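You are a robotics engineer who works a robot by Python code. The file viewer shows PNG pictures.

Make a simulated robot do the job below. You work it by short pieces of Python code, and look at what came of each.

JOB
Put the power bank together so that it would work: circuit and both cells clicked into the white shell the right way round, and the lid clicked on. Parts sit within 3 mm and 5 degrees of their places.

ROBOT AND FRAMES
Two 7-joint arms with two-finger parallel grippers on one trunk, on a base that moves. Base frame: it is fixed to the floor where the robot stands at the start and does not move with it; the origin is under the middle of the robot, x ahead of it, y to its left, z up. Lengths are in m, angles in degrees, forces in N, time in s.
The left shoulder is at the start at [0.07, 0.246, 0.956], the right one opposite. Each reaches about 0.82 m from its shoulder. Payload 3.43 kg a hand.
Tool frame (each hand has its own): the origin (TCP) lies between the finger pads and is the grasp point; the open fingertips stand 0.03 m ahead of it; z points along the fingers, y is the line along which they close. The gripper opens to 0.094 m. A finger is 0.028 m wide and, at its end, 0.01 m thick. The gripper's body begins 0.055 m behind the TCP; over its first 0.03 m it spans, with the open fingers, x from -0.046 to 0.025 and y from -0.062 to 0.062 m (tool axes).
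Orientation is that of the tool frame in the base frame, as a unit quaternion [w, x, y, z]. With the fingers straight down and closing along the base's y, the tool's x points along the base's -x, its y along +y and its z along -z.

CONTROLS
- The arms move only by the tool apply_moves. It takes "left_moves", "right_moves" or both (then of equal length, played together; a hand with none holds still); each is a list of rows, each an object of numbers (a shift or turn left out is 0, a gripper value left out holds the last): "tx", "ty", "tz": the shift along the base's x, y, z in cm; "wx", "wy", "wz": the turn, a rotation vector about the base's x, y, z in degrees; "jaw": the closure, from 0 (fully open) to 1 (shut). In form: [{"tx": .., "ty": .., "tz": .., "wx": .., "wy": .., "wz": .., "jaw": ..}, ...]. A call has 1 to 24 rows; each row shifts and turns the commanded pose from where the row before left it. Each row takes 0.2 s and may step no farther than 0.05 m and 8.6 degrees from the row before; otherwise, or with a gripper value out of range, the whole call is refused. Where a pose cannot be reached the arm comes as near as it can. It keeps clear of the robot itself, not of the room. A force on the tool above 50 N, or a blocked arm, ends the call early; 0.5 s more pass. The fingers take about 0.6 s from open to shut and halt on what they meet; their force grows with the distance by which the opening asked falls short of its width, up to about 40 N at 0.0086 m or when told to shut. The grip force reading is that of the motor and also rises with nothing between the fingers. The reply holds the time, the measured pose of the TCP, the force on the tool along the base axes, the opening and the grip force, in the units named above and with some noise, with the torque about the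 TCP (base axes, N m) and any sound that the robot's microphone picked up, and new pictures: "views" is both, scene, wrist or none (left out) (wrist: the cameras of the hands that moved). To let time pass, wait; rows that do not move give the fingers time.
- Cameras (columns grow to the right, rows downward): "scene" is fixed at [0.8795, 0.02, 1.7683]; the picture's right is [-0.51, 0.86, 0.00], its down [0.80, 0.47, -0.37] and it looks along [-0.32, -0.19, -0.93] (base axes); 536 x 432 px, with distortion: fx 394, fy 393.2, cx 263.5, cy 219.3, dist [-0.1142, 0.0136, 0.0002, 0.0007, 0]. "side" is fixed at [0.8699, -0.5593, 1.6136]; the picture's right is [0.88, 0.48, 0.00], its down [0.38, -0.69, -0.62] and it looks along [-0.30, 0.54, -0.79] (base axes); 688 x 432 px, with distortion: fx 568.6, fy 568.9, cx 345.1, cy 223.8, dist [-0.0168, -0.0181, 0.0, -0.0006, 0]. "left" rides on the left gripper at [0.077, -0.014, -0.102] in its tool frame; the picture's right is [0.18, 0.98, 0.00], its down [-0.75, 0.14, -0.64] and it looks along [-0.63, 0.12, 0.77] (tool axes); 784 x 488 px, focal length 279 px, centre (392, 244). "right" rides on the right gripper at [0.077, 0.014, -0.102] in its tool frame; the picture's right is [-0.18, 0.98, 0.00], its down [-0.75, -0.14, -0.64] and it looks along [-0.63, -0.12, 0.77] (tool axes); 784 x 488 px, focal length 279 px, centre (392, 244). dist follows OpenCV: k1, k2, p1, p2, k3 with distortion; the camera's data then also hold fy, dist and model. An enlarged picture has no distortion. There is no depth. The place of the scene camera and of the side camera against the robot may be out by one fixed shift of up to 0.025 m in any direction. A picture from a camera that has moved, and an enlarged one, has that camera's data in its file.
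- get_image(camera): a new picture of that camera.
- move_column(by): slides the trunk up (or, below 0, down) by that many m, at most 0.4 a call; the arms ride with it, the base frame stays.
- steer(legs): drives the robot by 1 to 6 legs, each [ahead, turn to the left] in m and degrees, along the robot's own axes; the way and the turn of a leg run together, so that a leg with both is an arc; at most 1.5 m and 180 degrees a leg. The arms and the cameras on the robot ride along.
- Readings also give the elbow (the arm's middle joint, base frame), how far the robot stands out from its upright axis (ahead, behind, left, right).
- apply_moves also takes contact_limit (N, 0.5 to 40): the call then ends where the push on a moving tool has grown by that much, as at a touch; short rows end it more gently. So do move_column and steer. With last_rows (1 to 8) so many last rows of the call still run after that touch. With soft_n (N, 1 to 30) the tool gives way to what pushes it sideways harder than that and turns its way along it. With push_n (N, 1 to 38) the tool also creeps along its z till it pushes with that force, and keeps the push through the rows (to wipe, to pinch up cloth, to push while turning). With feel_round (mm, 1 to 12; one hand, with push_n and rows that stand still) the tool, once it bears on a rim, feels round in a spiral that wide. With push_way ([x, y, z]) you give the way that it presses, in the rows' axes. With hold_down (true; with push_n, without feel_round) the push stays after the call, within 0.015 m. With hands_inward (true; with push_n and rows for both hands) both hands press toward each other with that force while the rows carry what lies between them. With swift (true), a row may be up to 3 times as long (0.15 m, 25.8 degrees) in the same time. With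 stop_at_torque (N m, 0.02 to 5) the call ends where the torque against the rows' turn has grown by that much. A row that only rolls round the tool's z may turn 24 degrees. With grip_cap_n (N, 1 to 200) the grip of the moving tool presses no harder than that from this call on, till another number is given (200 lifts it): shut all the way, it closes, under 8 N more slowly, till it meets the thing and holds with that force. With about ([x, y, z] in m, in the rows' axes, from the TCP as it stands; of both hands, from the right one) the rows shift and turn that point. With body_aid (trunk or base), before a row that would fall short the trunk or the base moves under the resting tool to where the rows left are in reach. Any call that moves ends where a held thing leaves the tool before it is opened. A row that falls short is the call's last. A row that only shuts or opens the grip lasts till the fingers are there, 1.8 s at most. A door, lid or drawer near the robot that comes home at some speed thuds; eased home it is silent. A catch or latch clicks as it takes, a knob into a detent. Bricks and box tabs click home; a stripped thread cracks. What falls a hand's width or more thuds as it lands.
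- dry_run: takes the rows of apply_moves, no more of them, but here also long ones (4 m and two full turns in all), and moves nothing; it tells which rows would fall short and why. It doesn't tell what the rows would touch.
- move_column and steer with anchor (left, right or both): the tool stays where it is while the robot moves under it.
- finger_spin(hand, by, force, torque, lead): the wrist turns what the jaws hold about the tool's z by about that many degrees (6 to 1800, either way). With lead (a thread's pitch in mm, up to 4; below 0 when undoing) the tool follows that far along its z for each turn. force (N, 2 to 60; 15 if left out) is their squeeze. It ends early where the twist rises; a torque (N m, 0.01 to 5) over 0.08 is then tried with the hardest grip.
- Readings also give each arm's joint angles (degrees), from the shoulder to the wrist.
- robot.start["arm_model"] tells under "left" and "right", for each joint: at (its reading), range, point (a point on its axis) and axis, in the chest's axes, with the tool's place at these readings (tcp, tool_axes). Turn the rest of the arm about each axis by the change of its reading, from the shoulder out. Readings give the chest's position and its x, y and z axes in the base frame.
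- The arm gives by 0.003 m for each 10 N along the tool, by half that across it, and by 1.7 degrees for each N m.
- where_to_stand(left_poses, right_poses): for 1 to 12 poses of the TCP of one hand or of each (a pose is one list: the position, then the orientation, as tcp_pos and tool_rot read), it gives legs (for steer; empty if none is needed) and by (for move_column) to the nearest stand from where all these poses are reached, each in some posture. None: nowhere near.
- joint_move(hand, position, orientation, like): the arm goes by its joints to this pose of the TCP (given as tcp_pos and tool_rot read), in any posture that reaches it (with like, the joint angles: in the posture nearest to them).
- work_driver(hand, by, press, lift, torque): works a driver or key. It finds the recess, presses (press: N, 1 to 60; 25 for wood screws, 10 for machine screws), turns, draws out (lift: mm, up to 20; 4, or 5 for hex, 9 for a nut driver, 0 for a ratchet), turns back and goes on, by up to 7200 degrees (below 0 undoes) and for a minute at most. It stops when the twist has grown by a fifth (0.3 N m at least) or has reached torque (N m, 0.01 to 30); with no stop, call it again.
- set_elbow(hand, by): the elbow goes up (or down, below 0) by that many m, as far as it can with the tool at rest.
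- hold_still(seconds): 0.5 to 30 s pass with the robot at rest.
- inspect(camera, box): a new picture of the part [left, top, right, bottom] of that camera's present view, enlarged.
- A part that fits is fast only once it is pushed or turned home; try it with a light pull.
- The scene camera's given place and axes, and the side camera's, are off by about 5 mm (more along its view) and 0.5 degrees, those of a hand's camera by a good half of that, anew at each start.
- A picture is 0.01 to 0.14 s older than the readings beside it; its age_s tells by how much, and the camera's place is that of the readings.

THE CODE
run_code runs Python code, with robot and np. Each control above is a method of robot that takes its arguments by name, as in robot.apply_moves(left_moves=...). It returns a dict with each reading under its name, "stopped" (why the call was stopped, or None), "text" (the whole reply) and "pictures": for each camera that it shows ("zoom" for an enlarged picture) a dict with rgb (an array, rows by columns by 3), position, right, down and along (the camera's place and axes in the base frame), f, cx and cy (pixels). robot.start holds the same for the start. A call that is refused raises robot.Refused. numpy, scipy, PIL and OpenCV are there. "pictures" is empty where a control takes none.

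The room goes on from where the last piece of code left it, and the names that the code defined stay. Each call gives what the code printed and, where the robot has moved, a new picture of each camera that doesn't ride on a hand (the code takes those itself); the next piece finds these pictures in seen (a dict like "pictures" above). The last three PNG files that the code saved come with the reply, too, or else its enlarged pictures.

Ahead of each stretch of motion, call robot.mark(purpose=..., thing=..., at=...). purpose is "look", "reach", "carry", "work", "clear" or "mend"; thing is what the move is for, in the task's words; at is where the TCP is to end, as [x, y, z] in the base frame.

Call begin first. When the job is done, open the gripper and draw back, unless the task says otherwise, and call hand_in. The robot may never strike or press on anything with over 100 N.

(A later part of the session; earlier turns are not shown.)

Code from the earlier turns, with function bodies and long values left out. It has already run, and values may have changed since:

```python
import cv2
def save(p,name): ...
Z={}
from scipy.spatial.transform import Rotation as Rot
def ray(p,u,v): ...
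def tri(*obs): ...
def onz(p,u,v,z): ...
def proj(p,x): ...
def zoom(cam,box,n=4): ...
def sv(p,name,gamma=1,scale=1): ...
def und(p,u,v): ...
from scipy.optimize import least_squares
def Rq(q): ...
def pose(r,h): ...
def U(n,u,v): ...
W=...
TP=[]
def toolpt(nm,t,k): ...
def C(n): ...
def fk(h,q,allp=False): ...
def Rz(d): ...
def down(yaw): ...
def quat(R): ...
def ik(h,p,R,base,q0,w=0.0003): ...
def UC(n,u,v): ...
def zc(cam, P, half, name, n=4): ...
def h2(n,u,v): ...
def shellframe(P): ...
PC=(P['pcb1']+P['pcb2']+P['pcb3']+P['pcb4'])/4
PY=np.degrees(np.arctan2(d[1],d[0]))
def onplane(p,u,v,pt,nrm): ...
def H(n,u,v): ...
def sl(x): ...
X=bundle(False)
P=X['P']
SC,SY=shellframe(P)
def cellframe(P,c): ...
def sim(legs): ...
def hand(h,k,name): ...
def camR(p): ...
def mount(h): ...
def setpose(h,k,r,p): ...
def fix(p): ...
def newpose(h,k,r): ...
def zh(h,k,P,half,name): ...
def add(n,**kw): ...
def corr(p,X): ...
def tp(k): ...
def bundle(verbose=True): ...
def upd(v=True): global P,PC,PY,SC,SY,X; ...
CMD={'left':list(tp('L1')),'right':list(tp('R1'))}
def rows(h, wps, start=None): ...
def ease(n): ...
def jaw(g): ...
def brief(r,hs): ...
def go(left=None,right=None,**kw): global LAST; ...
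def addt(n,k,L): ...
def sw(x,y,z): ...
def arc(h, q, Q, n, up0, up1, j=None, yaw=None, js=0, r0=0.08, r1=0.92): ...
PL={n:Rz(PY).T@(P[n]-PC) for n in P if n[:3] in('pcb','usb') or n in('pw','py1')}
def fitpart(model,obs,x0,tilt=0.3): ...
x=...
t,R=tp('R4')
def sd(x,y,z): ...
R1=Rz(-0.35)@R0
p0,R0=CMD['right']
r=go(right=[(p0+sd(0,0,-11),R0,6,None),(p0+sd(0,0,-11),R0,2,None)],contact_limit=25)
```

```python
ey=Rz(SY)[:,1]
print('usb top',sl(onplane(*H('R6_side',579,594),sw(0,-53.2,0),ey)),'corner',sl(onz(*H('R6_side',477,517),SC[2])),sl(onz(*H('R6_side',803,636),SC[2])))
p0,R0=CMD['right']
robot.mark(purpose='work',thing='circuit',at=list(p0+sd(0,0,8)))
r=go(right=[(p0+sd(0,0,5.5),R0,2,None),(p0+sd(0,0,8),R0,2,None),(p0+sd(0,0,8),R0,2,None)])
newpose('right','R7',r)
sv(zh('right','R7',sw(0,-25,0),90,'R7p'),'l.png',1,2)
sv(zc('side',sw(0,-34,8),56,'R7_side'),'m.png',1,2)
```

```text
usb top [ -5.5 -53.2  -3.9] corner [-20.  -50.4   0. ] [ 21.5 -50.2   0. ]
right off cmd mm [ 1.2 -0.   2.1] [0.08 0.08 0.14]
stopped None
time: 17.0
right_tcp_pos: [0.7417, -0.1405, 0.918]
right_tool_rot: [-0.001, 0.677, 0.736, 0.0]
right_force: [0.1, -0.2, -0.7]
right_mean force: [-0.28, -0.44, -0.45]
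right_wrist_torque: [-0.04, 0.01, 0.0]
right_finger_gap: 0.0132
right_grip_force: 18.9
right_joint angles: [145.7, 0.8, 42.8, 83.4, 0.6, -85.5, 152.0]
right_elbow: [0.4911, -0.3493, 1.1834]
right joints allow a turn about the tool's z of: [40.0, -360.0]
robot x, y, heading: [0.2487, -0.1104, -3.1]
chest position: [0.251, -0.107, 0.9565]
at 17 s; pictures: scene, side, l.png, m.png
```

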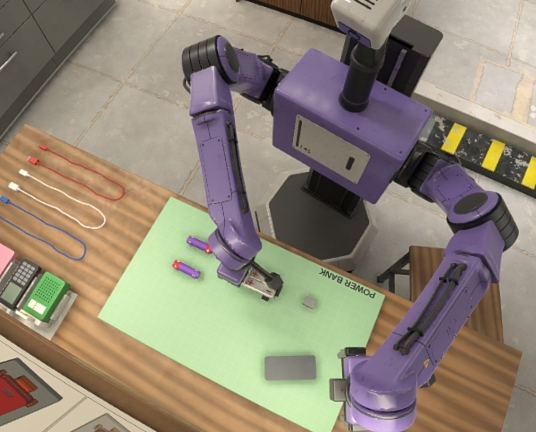

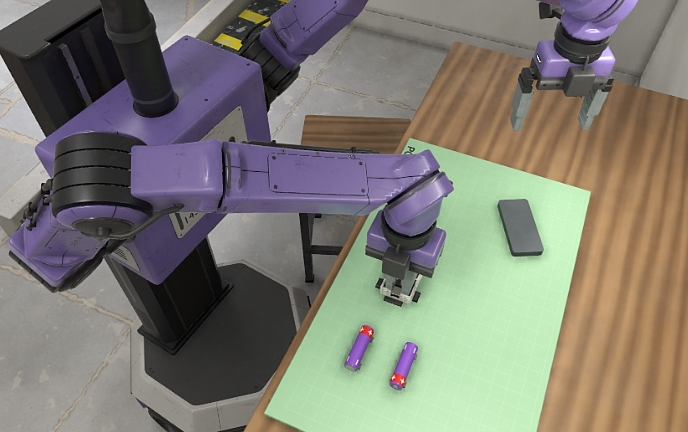

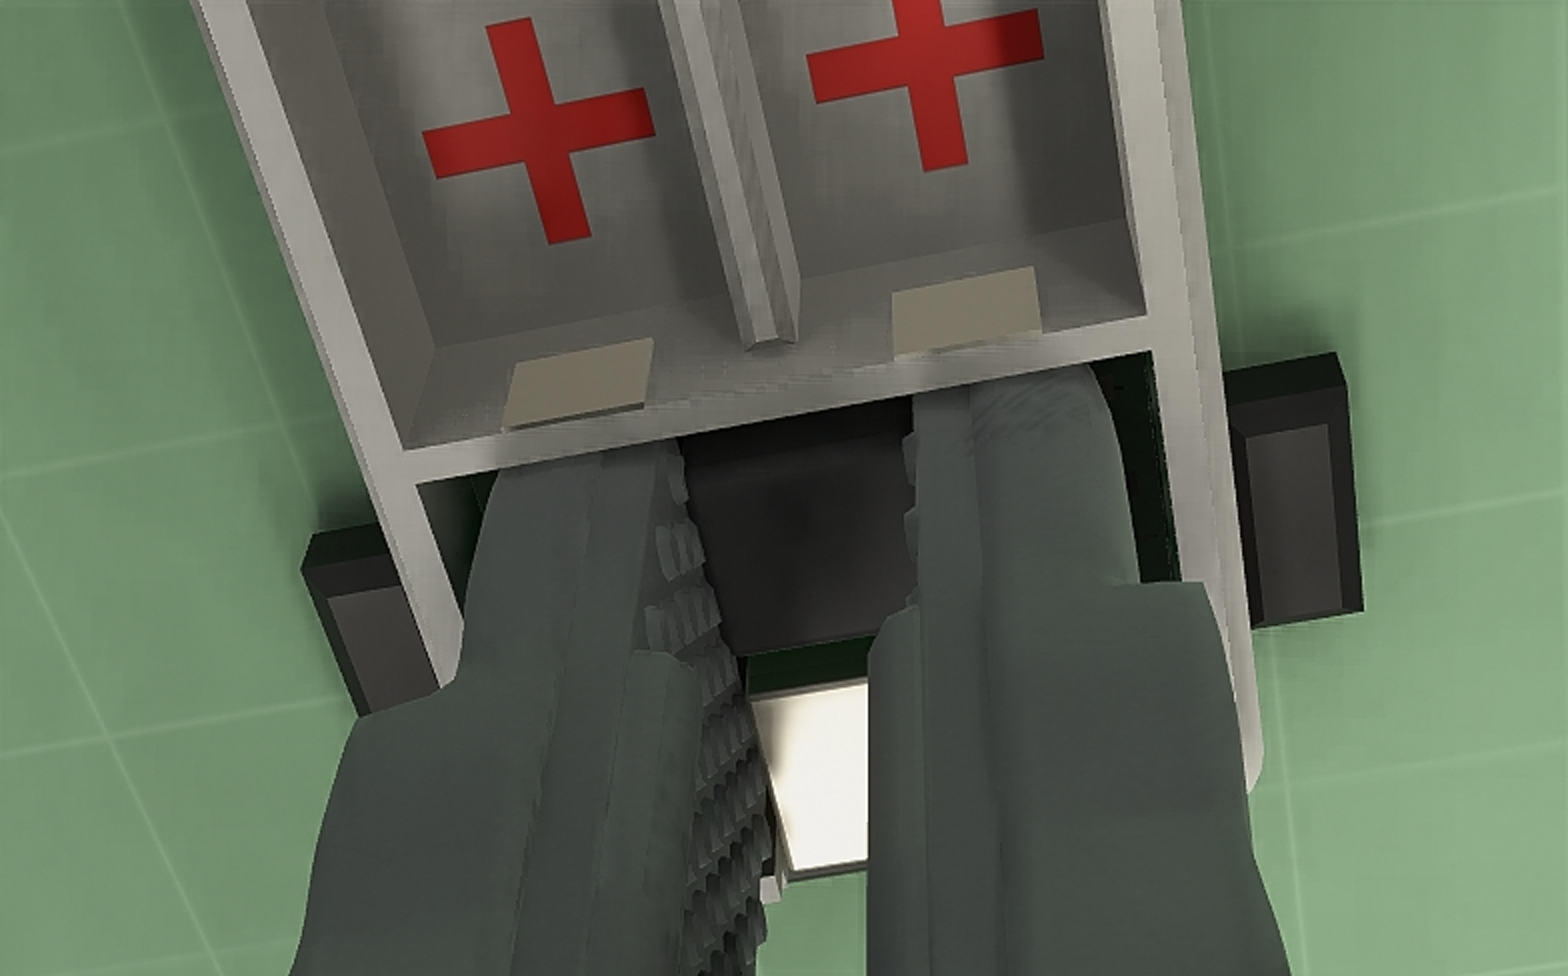

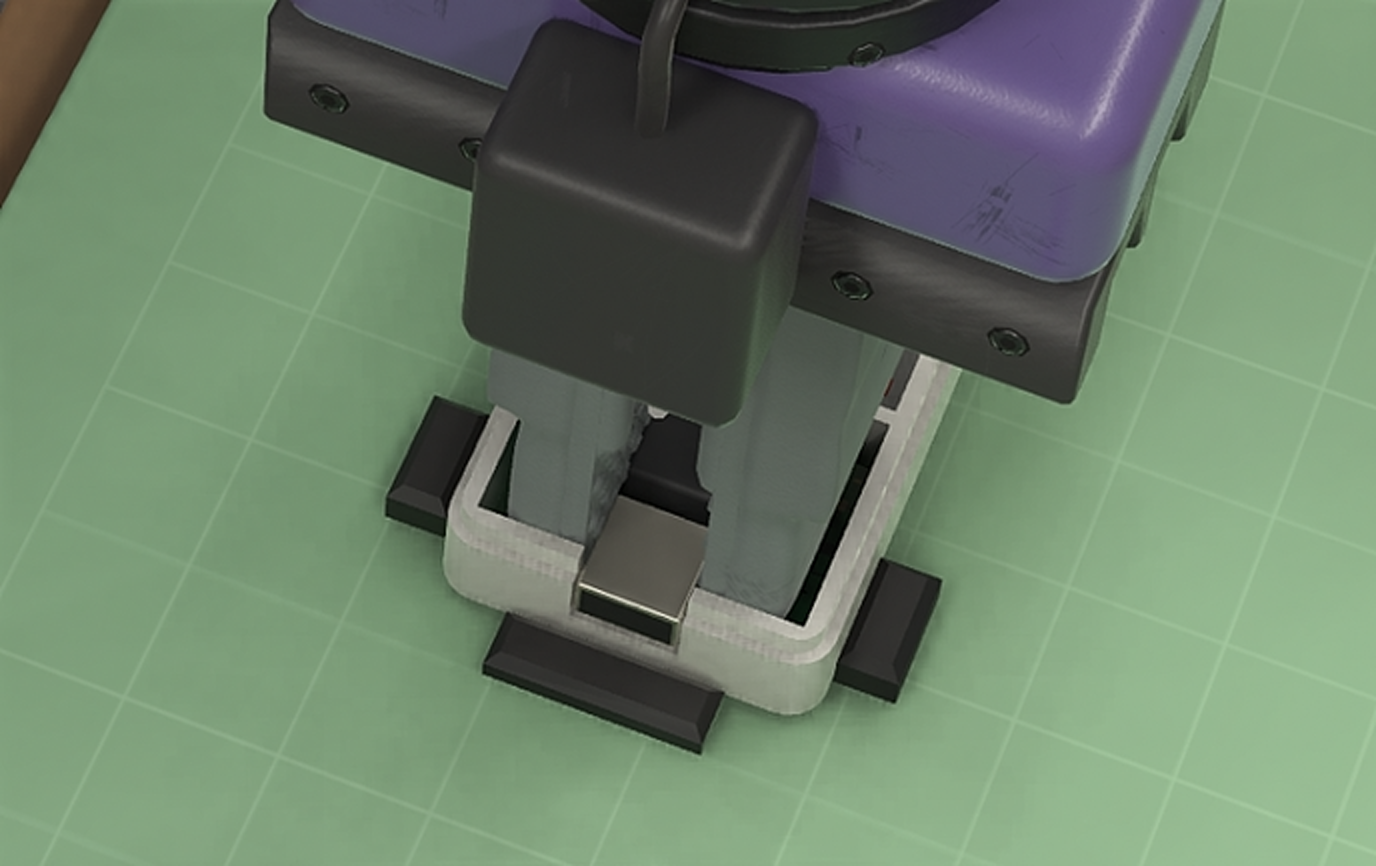

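```python
p0,R0=CMD['right']
robot.mark(purpose='clear',thing='circuit',at=list(p0+sd(0,0,18)))
r=go(right=[(p0+sd(0,0,-2),R0,2,None),(p0+sd(0,0,-2),R0,1,jaw(0.018))])
if r['right_finger_gap']>0.016:
    m2,d2,_=cellframe(P,'c2');Y2=np.degrees(np.arctan2(d2[0],-d2[1]));print(m2,Y2)
    s=CMD['right'];up=p0+sd(0,0,16);CMD['right']=[up,R0]
    A=arc('right',[m2[0],m2[1],0.938],down(Y2),13,0.05,0.04,j=jaw(0.078),r0=0,r1=0.92);CMD['right']=s
    robot.mark(purpose='reach',thing='cell',at=[m2[0],m2[1],0.921])
    r=go(right=[(up,R0,2,None,[.7,1])]+A)
    sv(newpose('right','R8',r),'k.png')
    sv(zh('right','R8',m2+[0,0,0.008],130,'R8p'),'l.png',0.8,2)
    sv(zc('side',m2+[0,0,0.015],66,'R8_side'),'m.png',0.8,2)
```

```text
right off cmd mm [ 1.  -1.3 -0.3] [0.   0.   0.14]
stopped None
time: 17.9
right_tcp_pos: [0.7415, -0.1418, 0.9136]
right_tool_rot: [0.0, 0.677, 0.736, 0.0]
right_force: [-0.7, -0.5, 0.4]
right_wrist_torque: [0.0, -0.01, 0.0]
right_finger_gap: 0.0182
right_grip_force: 0.0
right_joint angles: [145.1, 1.2, 43.4, 83.5, -0.4, -85.5, 152.6]
right_elbow: [0.4922, -0.3522, 1.1841]
right joints allow a turn about the tool's z of: [40.0, -360.0]
robot x, y, heading: [0.2487, -0.1104, -3.1]
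chest position: [0.2511, -0.1071, 0.9563]
[ 0.7998 -0.251   0.8869] 4.9001770173093036
right off cmd mm [1.1 0.5 2.6] [ 0.23 -0.1   0.14]
stopped None
time: 21.3
right_tcp_pos: [0.8009, -0.2505, 0.9406]
right_tool_rot: [0.001, -0.044, 0.999, 0.002]
right_force: [1.0, 0.1, -0.3]
right_wrist_torque: [0.01, 0.01, -0.04]
right_finger_gap: 0.078
right_grip_force: 0.1
right_joint angles: [128.1, 21.6, 61.6, 74.6, -18.5, -108.0, 70.0]
right_elbow: [0.5326, -0.4503, 1.1156]
right joints allow a turn about the tool's z of: [140.0, -290.0]
robot x, y, heading: [0.2487, -0.1104, -3.1]
chest position: [0.252, -0.1071, 0.9551]
at 21 s; pictures: scene, side, k.png, l.png, m.png
```

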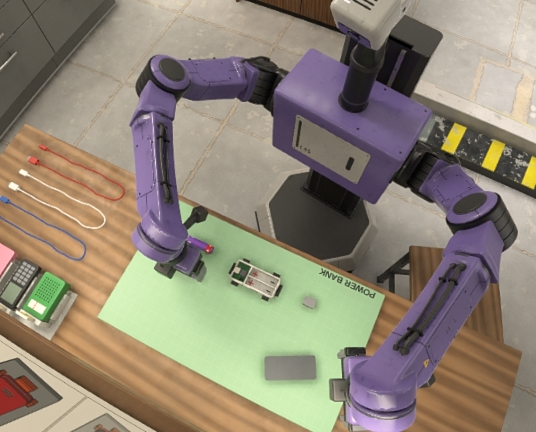

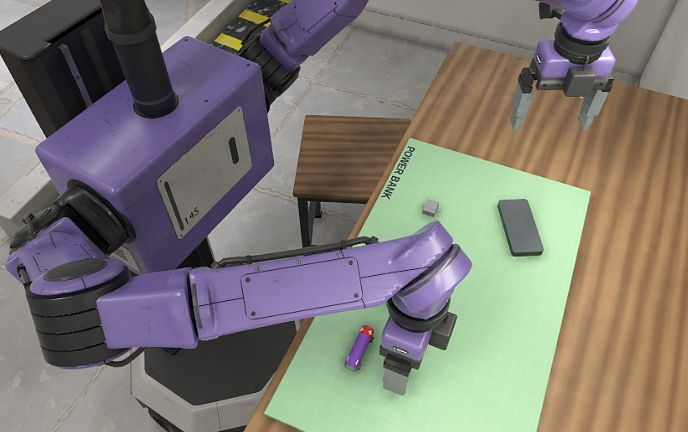

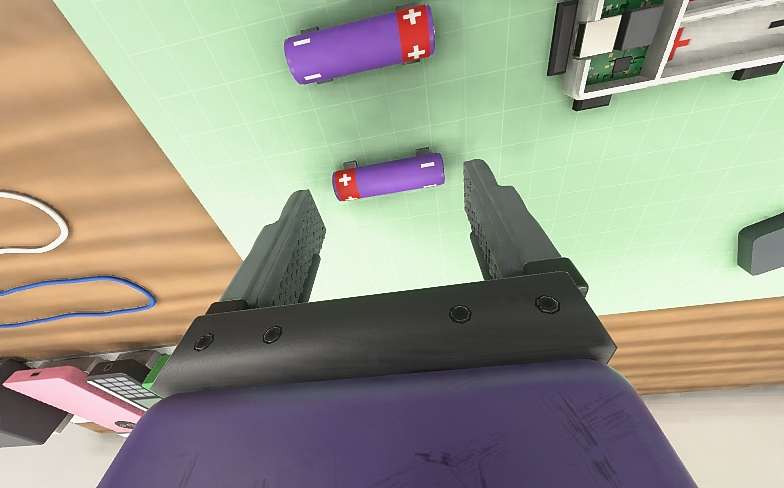

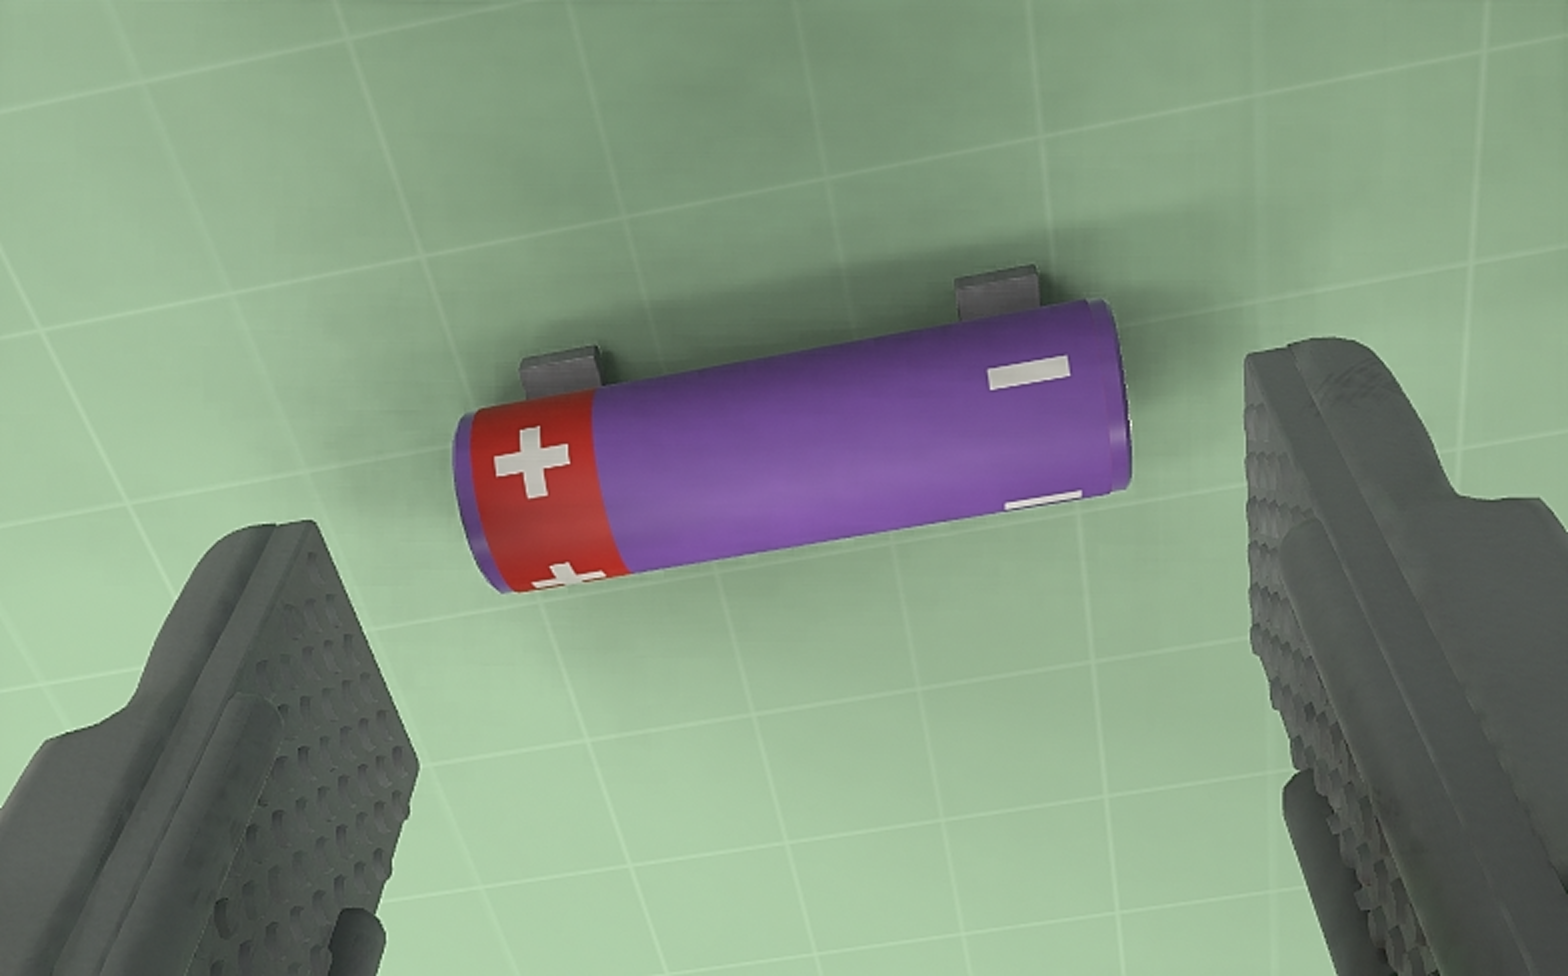

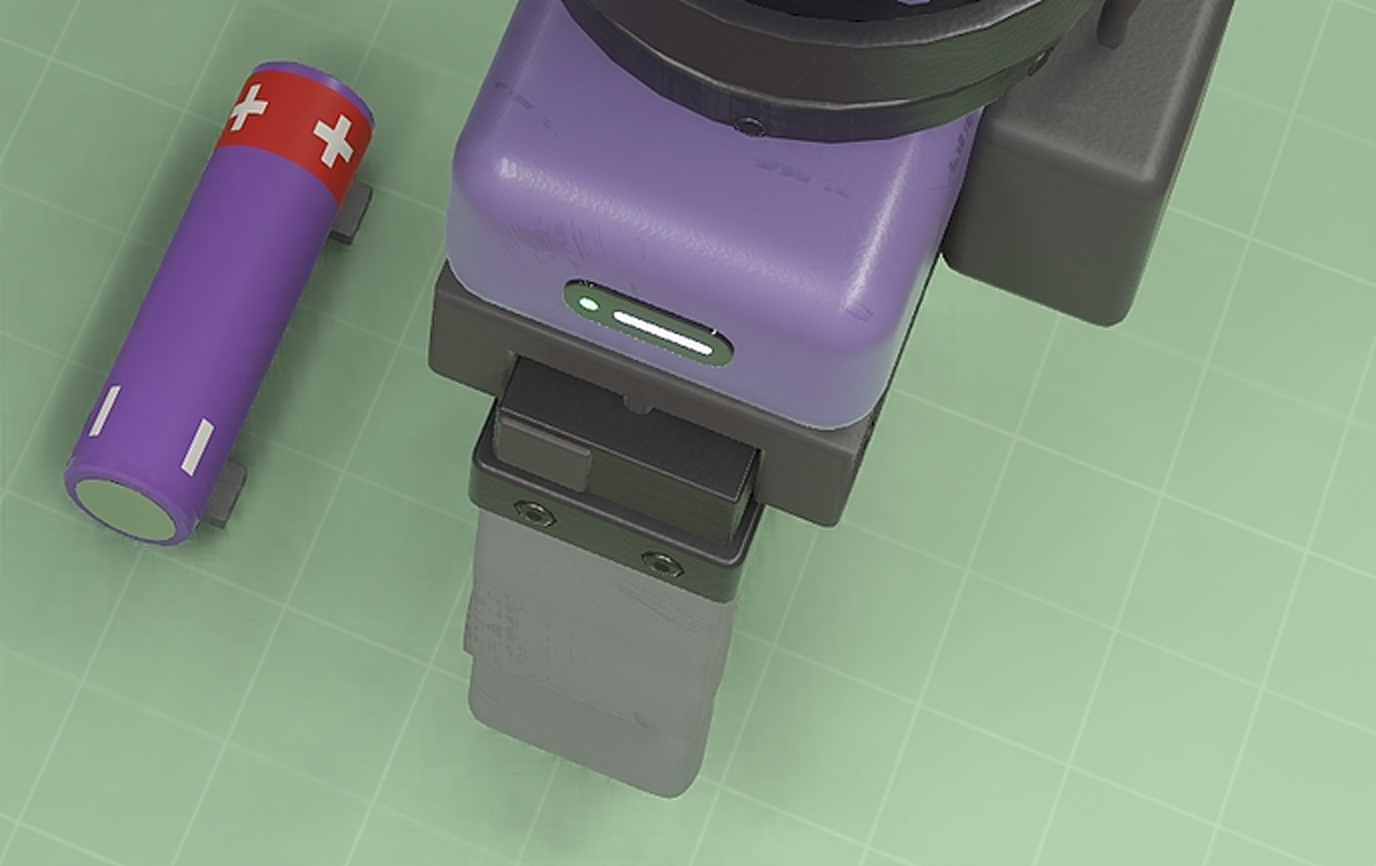

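```python
def blob(n,Pw,kind='white',rad=60):
    a=np.asarray(Z[n]['rgb']).astype(float);u,v=proj(C(n),Pw)
    if kind=='white':m=(a.min(2)>140)&(a[...,1]-a[...,2]<18)&(a[...,2]-a[...,1]<18)
    k,l,st,ce=cv2.connectedComponentsWithStats(m.astype(np.uint8))
    c=[(np.hypot(*(ce[i]-[u,v])),i) for i in range(1,k) if st[i,4]>40]
    d,i=min(c);return ce[i],round(d,1),st[i,4]
m1,d1,_=cellframe(P,'c1')
zh('right','R8',m1+[0,0,0.006],100,'R8q')
for n,ks in(('R8p',['c2+b','c2-b']),('R8q',['c1+','c1-','c1+b','c1-b'])):
    for k in ks:
        c,d,a=blob(n,P[k]);print(k,c,d,a);W[k].append((n,*c))
upd()
t,R=tp('R8');m2,d2,_=cellframe(P,'c2');print('tool-cell',(t-m2)*1000,'true-cmd',(t-CMD['right'][0])*1000,Rot.from_matrix(R@down(Y2).T).as_rotvec(degrees=True))
for c in('c1','c2'):
    m,d,L=cellframe(P,c);print(c,m,np.degrees(np.arctan2(-d[0],d[1])))
# cell radius from its outline
for u,v in[(780,356),(850,537)]:
    o,d=ray(*H('R8p',u,v));n=np.cross(d,d2);print((m2-o)@n/np.linalg.norm(n)*1000)
sv(zc('scene',[0.738,-0.105,0.89],32,'sh_scene2'),'k.png',1.0,2)
```

```text
c2+b [265.7366 230.3909] 1.9 596
c2-b [513.9109 185.7401] 2.2 404
c1+ [616.1336 203.7684] 7.2 1317
c1- [210.5907 300.8786] 4.0 799
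c1+b [600.5729  65.6656] 4.4 1639
c1-b [167.8164 164.8667] 5.9 953
t-+ fr_side [-2.7649  0.4043]
cost 67.7699640348084 297
[[ 2.0187 -2.9455 -3.468   0.4797 -0.2511  0.2141]
 [-0.5547  1.6052  2.2842  0.0172 -0.0309 -0.068 ]
 [ 1.582   2.489   3.6999 -0.0793  0.141   0.1987]
 [-1.0251  2.4454  1.825   0.1542 -0.0625  0.2543]] [ 0.0142 -0.012  -0.01  ] [0.0395 0.0217 0.0242 0.064  0.0136 0.0299 0.    ]
L0 [-0.68  0.32  0.06] [ 0.02 -0.05 -0.01]
R0 [0.43 0.25 0.63] [ 0.02 -0.02  0.02]
L1 [-0.21 -0.34 -0.66] [-0.01  0.03 -0.02]
R1 [ 0.33  0.01 -0.04] [-0.01 -0.01 -0.02]
R2 [-0.35 -0.36  0.19] [ 0.05  0.04 -0.03]
L2 [-0. -0.  0.] [0. 0. 0.]
R3 [0. 0. 0.] [ 0.  0. -0.]
R4 [ 0.17  0.35 -0.11] [-0.01 -0.01  0.02]
R5 [-0.  0. -0.] [-0. -0. -0.]
R6 [ 0.  0. -0.] [ 0.  0. -0.]
R7 [-0.  0. -0.] [-0.  0.  0.]
R8 [ 0.19 -0.22 -0.07] [-0.   -0.    0.05]
shell [ 0.7375 -0.1056  0.8926] 4.980400555703385 pcb [ 0.8271 -0.1762  0.8792] -9.587903034443503
tool-cell [ 1.1811  0.3687 52.5395] true-cmd [1.0693 0.4519 1.4802] [ 0.2272 -0.0263  0.1783]
c1 [ 0.7349 -0.2559  0.8868] 5.05019211253841
c2 [ 0.7997 -0.2509  0.8869] -175.12580786522773
-8.787919565838598
9.486819724158037
at 21 s; pictures: k.png
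```

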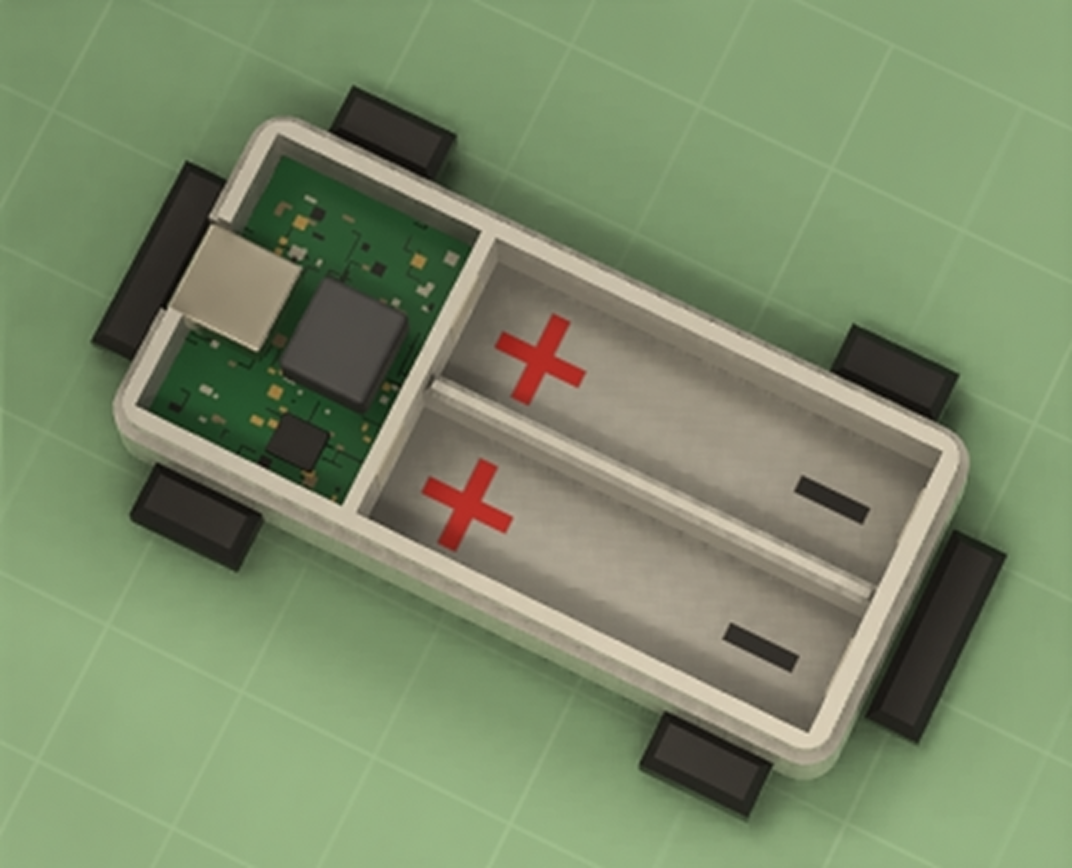

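```python
SL={n:Rz(SY).T@(P[n]-SC) for n in P if n[:2] in('s_','pl','mi')}
xs=fitpart(SL,[('sh_scene2',u,v,k) for k,(u,v) in dict(s_A0=(278,134),s_B0=(134,406),s_A1=(482,231),s_B1=(342,506),s_A2=(497,238),s_B2=(357,513),s_A3=(945,452),s_B3=(811,733),plusA=(540,359),plusB=(467,505),minA=(832,500),minB=(761,648)).items()],[0,0,0,0,0,0],tilt=30);print(xs)
print([sl(onz(*H('sh_scene2',u,v),SC[2])) for u,v in[(497,238),(357,513),(945,452),(811,733)]])
def locate(k,obs):
    # tool pose from marks of known place, with the readings as a prior
    def f(e):
        Y=dict(X,pe={k:e});r=[]
        for n,u,v,Pw in obs:r+=list(proj(corr(Z[n],Y),Pw)-[u,v])
        return np.r_[r,e[:3]/0.0006,e[3:]/0.001]
    s=least_squares(f,np.zeros(6),x_scale=0.001);X['pe'][k]=s.x;print('res',s.fun.round(1));return tp(k)
g=np.array([m2[0]-0.001,m2[1],0.9208]);Rg=down(Y2-0.15)
robot.mark(purpose='reach',thing='cell',at=list(g))
r=go(right=[(g,Rg,3,None,[1,.8,.3])])
newpose('right','R9',r)
sv(zh('right','R9',m2+[0,0,0.008],130,'R9p'),'l.png',0.8,2)
t,R=locate('R9',[('R9p',*blob('R9p',P[k])[0],P[k]) for k in('c2+b','c2-b')]);print((t-m2)*1000,(t-g)*1000)
```

```text
res [-0.3 -0.2  0.5 -0.2 -0.  -0.1 -0.1 -0.1 -0.4 -0.  -0.3  0.1 -0.5 -0.1
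 -0.3  0.4  0.4  0.3  0.3  0.2  0.3 -0.1  0.4 -0.2 -0.  -0. ]
[ 1.0672 -0.0883  2.0017 -0.0009 -0.0007 -0.0086]
[array([-20.1, -16.9,   0. ]), array([ 21.4, -17. ,   0. ]), array([-20.1,  49.6,   0. ]), array([21.3, 49.6,  0. ])]
right off cmd mm [-0.2 -0.5  0. ] [ 0.23 -0.11  0.18]
stopped None
time: 22.3
right_tcp_pos: [0.7985, -0.2514, 0.9208]
right_tool_rot: [0.001, -0.043, 0.999, 0.002]
right_force: [0.0, -0.3, 0.4]
right_wrist_torque: [-0.01, 0.02, 0.02]
right_finger_gap: 0.078
right_grip_force: 0.0
right_joint angles: [126.3, 23.0, 62.4, 77.2, -21.8, -105.7, 70.5]
right_elbow: [0.53, -0.4588, 1.1057]
right joints allow a turn about the tool's z of: [140.0, -290.0]
robot x, y, heading: [0.2487, -0.1104, -3.1]
chest position: [0.2518, -0.1071, 0.9553]
res [-1.5 -0.8  1.2  1.2  0.5 -0.9  1.8  0.1  0.  -0.3]
[-0.9075 -0.1535 34.7024] [ 0.0925 -0.1535  0.843 ]
at 22 s; pictures: scene, side, l.png
```

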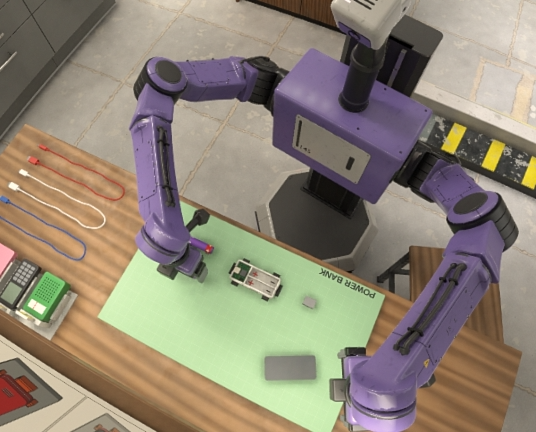

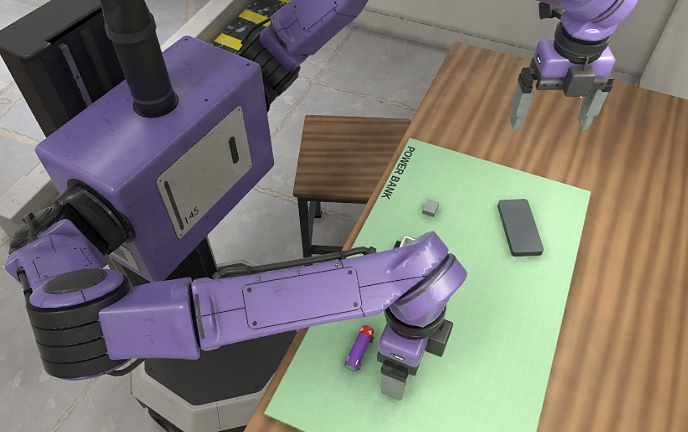

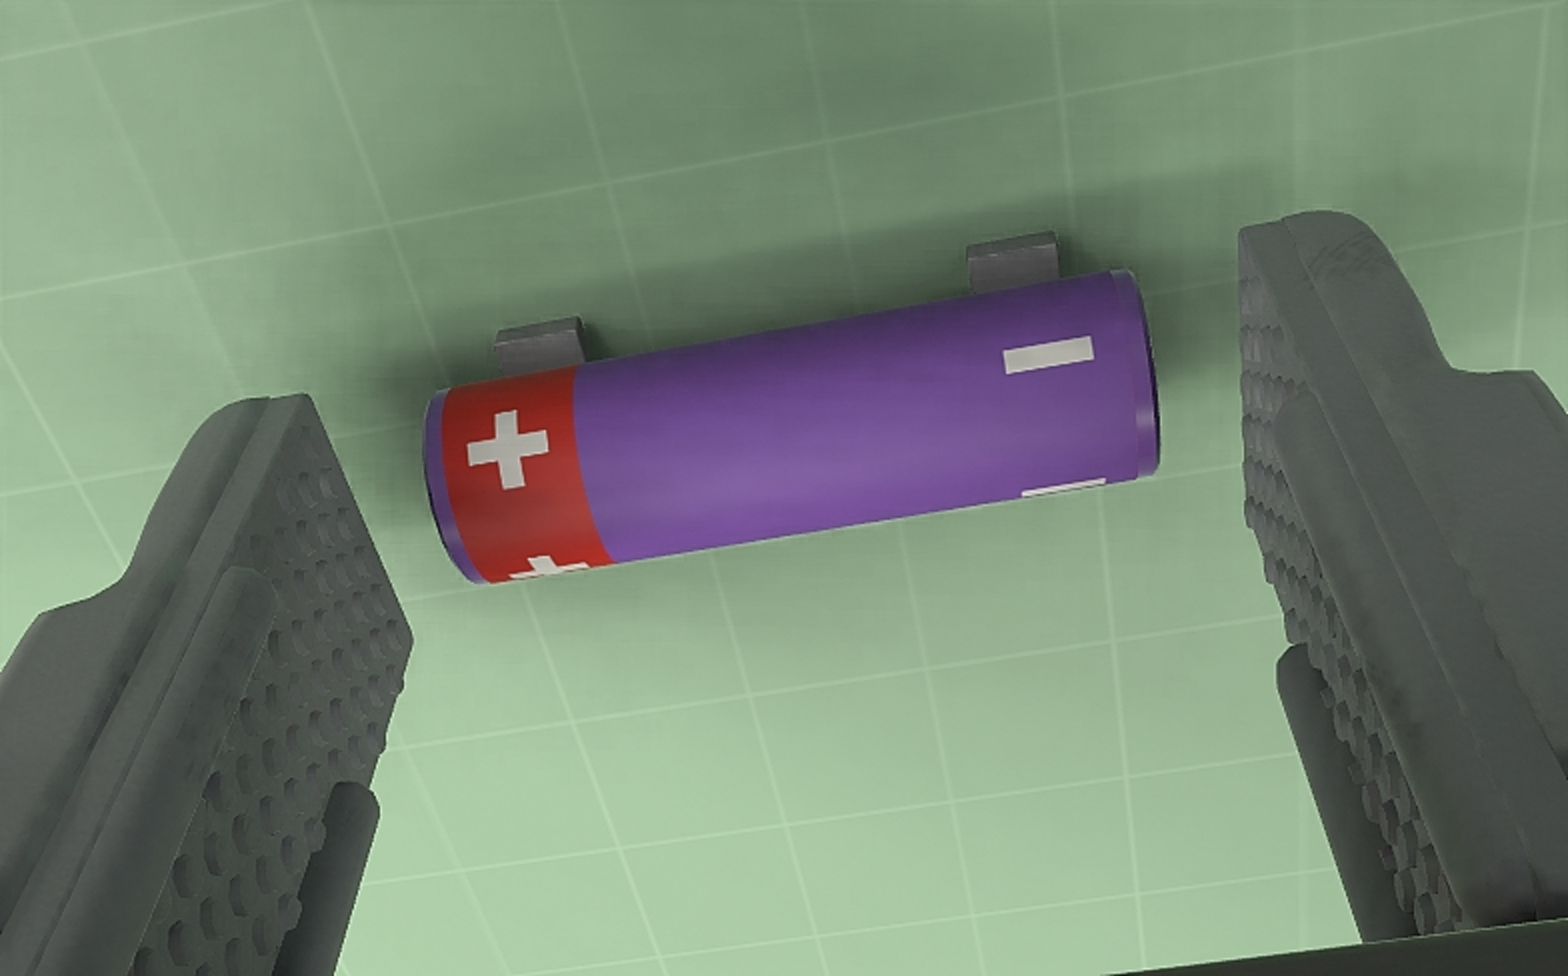

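```python
g=g+[0.0005,0,0]
r=go(right=[(g,Rg,1,1.0)],grip_cap_n=28)
if r['right_grip_force']<10: r=go(right=[(g,Rg,1,1.0)])
newpose('right','R10',r)
sv(zh('right','R10',m2+[0,0,0.008],130,'R10p'),'l.png',0.8,2)
```

```text
right off cmd mm [1.1 0.1 0.9] [0.23 0.01 0.18]
stopped None
time: 23.5
right_tcp_pos: [0.8003, -0.2508, 0.9217]
right_tool_rot: [0.0, -0.043, 0.999, 0.002]
right_force: [1.1, -0.2, 0.0]
right_wrist_torque: [-0.02, 0.0, 0.02]
right_finger_gap: 0.0628
right_grip_force: 23.2
right_joint angles: [126.2, 22.9, 62.3, 77.0, -21.7, -105.7, 70.4]
right_elbow: [0.5309, -0.4578, 1.109]
right joints allow a turn about the tool's z of: [140.0, -290.0]
robot x, y, heading: [0.2487, -0.1104, -3.1]
chest position: [0.2519, -0.107, 0.9552]
at 24 s; pictures: scene, side, l.png
```

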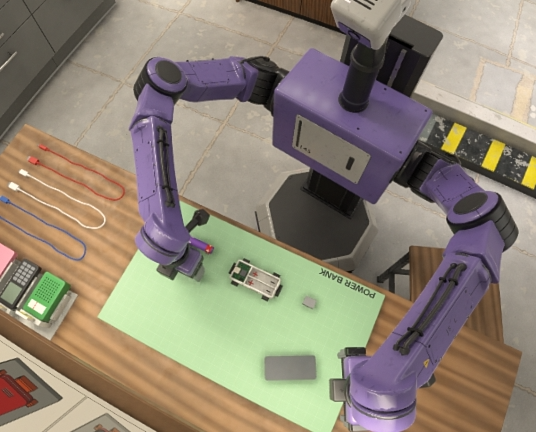

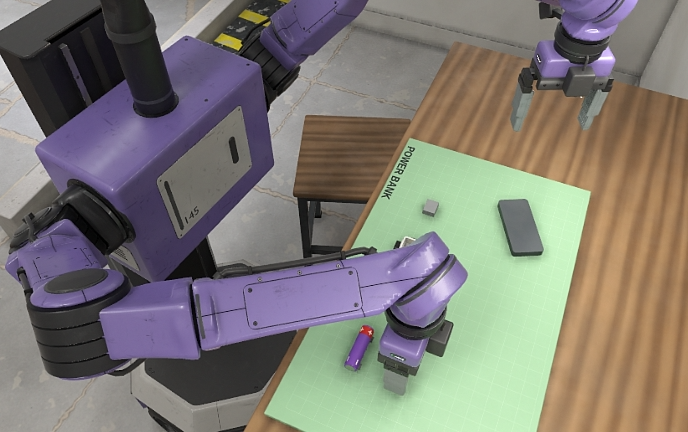

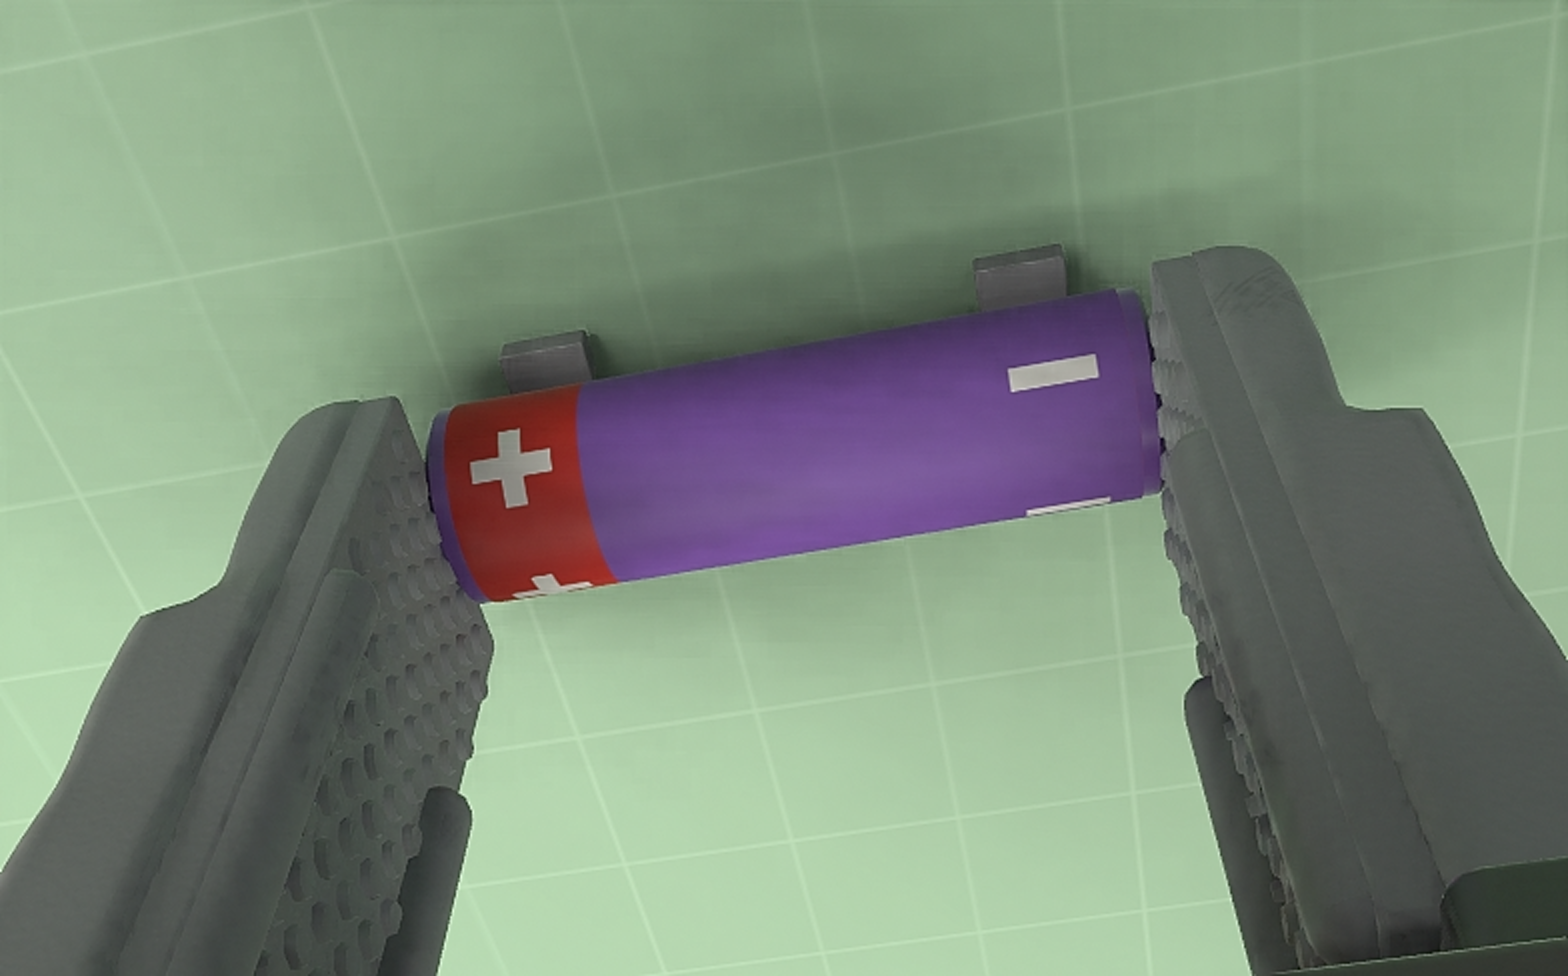

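```python
def cellmarks(k,name):
    z=zoom('right',[255,95,525,263],2);z.update(cam='right',pose=k);Z[name]=fix(z)
    a=z['rgb'];m=(a.min(2)>135)&(abs(a[...,1]-a[...,2])<18)
    n,l,st,ce=cv2.connectedComponentsWithStats(m.astype(np.uint8))
    return [(ce[i].round(1),st[i,4]) for i in range(1,n) if 300<st[i,4]<1100]
a=cellmarks('R10','R10m');print(a)
robot.mark(purpose='carry',thing='cell',at=list(sw(-10.4,16.35,31)))
r=go(right=[(g+[0,0,0.012],Rg,2,None,[.7,1])]);newpose('right','R11',r)
b=cellmarks('R11','R11m');print(b)
if len(a)==len(b)==2 and max(np.linalg.norm(x[0]-y[0]) for x,y in zip(a,b))<4:
    r=go(right=arc('right',sw(-10.4,16.35,46.5),down(SY-0.15),10,0.04,0.04))
    sv(newpose('right','R12',r),'k.png');print(cellmarks('R12','R12m'))
    sv(zh('right','R12',sw(-3,10,2),140,'R12p'),'l.png',1,2)
    sv(zc('side',sw(0,-10,10),66,'R12_side'),'m.png',1,2)
else: sv(Z['R11m'],'l.png',1,2)
```

```text
[(array([509.9, 255.7]), np.int32(380))]
right off cmd mm [ 0.8 -0.7  0.2] [ 0.23 -0.11  0.18]
stopped None
time: 24.4
right_tcp_pos: [0.8, -0.2516, 0.933]
right_tool_rot: [0.001, -0.043, 0.999, 0.002]
right_force: [-0.9, -0.2, -1.0]
right_wrist_torque: [0.03, -0.01, 0.01]
right_finger_gap: 0.0628
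right_grip_force: 24.0
right_joint angles: [127.3, 22.3, 62.2, 75.6, -19.8, -107.4, 70.5]
right_elbow: [0.5341, -0.4531, 1.1153]
right joints allow a turn about the tool's z of: [140.0, -290.0]
robot x, y, heading: [0.2487, -0.1104, -3.1]
chest position: [0.2518, -0.107, 0.9552]
[(array([511.9, 255.2]), np.int32(433))]
at 24 s; pictures: scene, side, l.png
```

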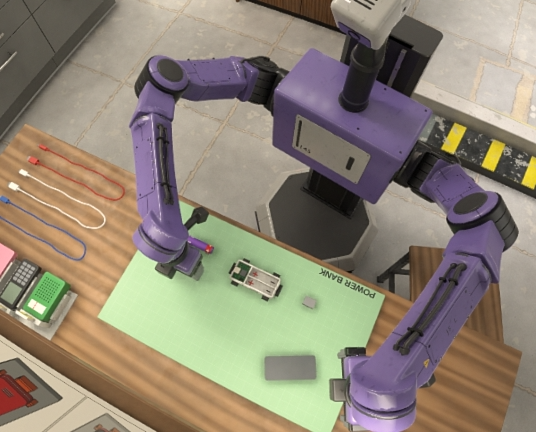

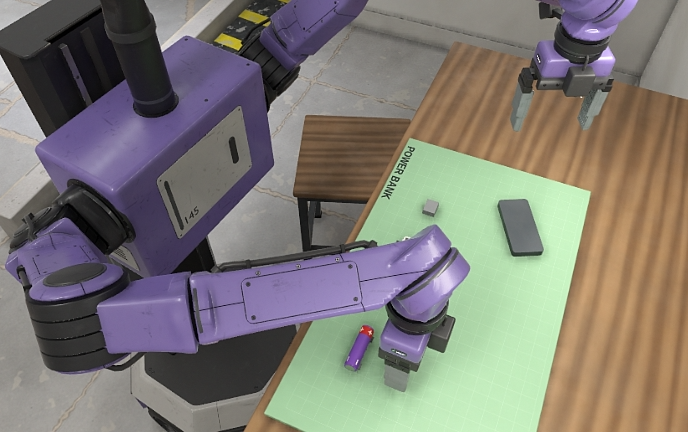

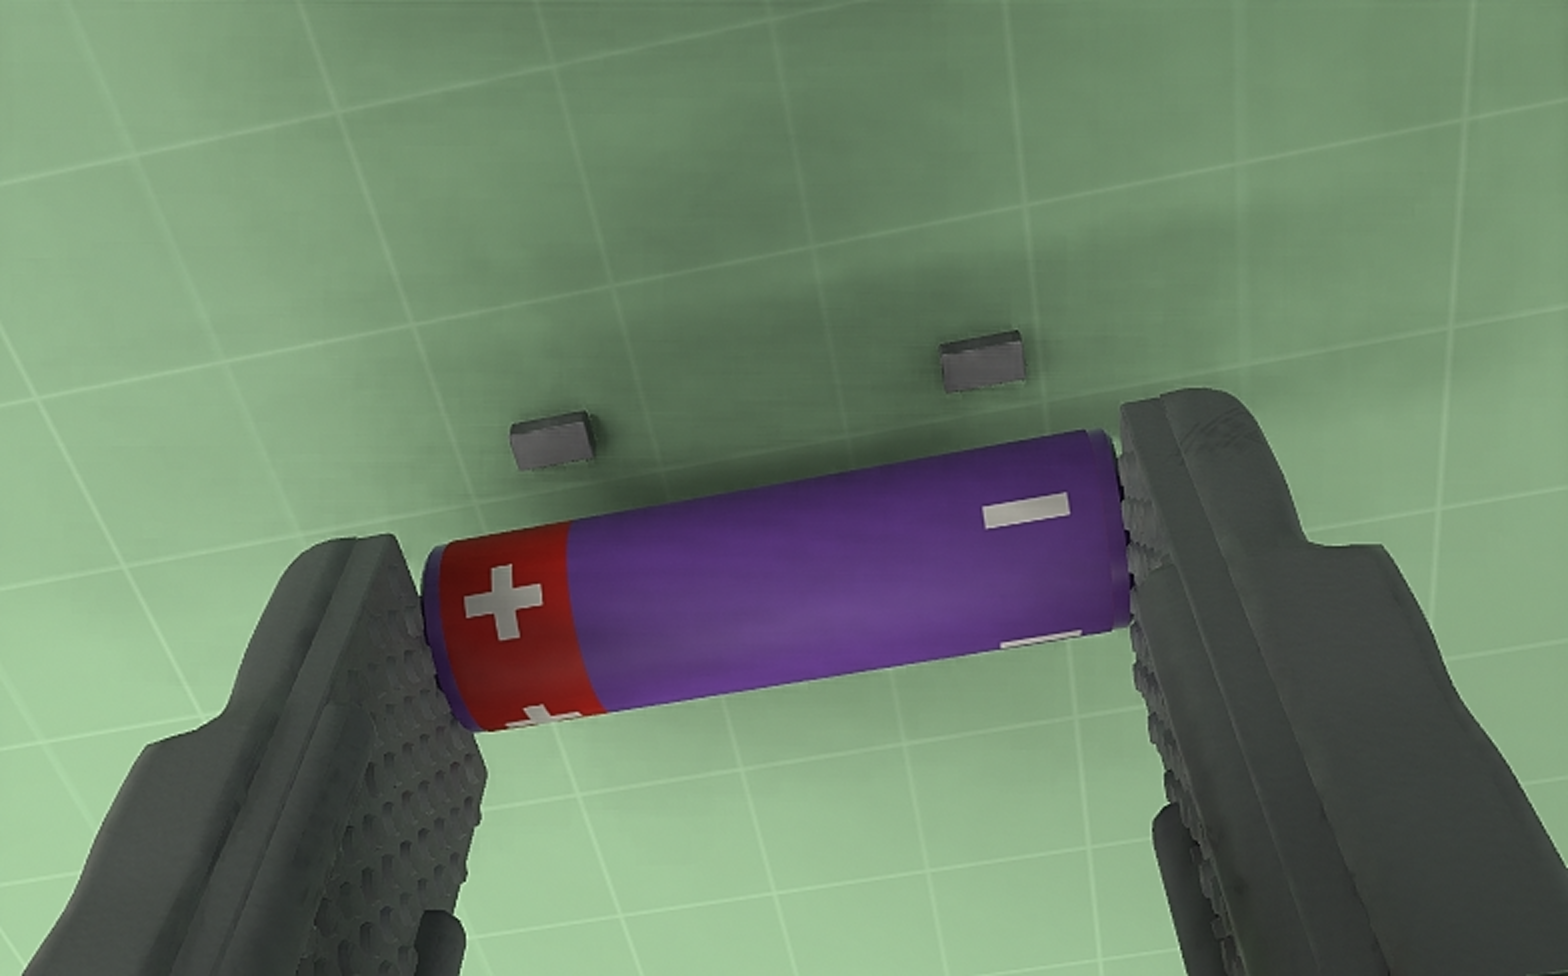

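```python
r=go(right=arc('right',sw(-10.8,16.35,46.5),down(SY-0.15),10,0.045,0.04))
sv(newpose('right','R12',r),'k.png');print(cellmarks('R12','R12m'))
sv(zh('right','R12',sw(-3,0,2),150,'R12p'),'l.png',1,2)
sv(zc('side',sw(0,-10,10),66,'R12_side'),'m.png',1,2)
```

```text
right off cmd mm [ 1.3 -0.9 -0.1] [ 0.23 -0.1   0.1 ]
stopped None
time: 26.8
right_tcp_pos: [0.7266, -0.0911, 0.939]
right_tool_rot: [0.001, -0.043, 0.999, 0.002]
right_force: [0.5, -0.2, -0.1]
right_wrist_torque: [-0.01, -0.01, 0.02]
right_finger_gap: 0.0628
right_grip_force: 23.9
right_joint angles: [132.1, 4.6, 66.2, 77.5, -13.3, -101.3, 84.6]
right_elbow: [0.5305, -0.3667, 1.1395]
right joints allow a turn about the tool's z of: [110.0, -310.0]
robot x, y, heading: [0.2487, -0.1104, -3.1]
chest position: [0.2519, -0.1069, 0.9549]
[(array([407.2, 236.9]), np.int32(322))]
at 27 s; pictures: scene, side, k.png, l.png, m.png
```

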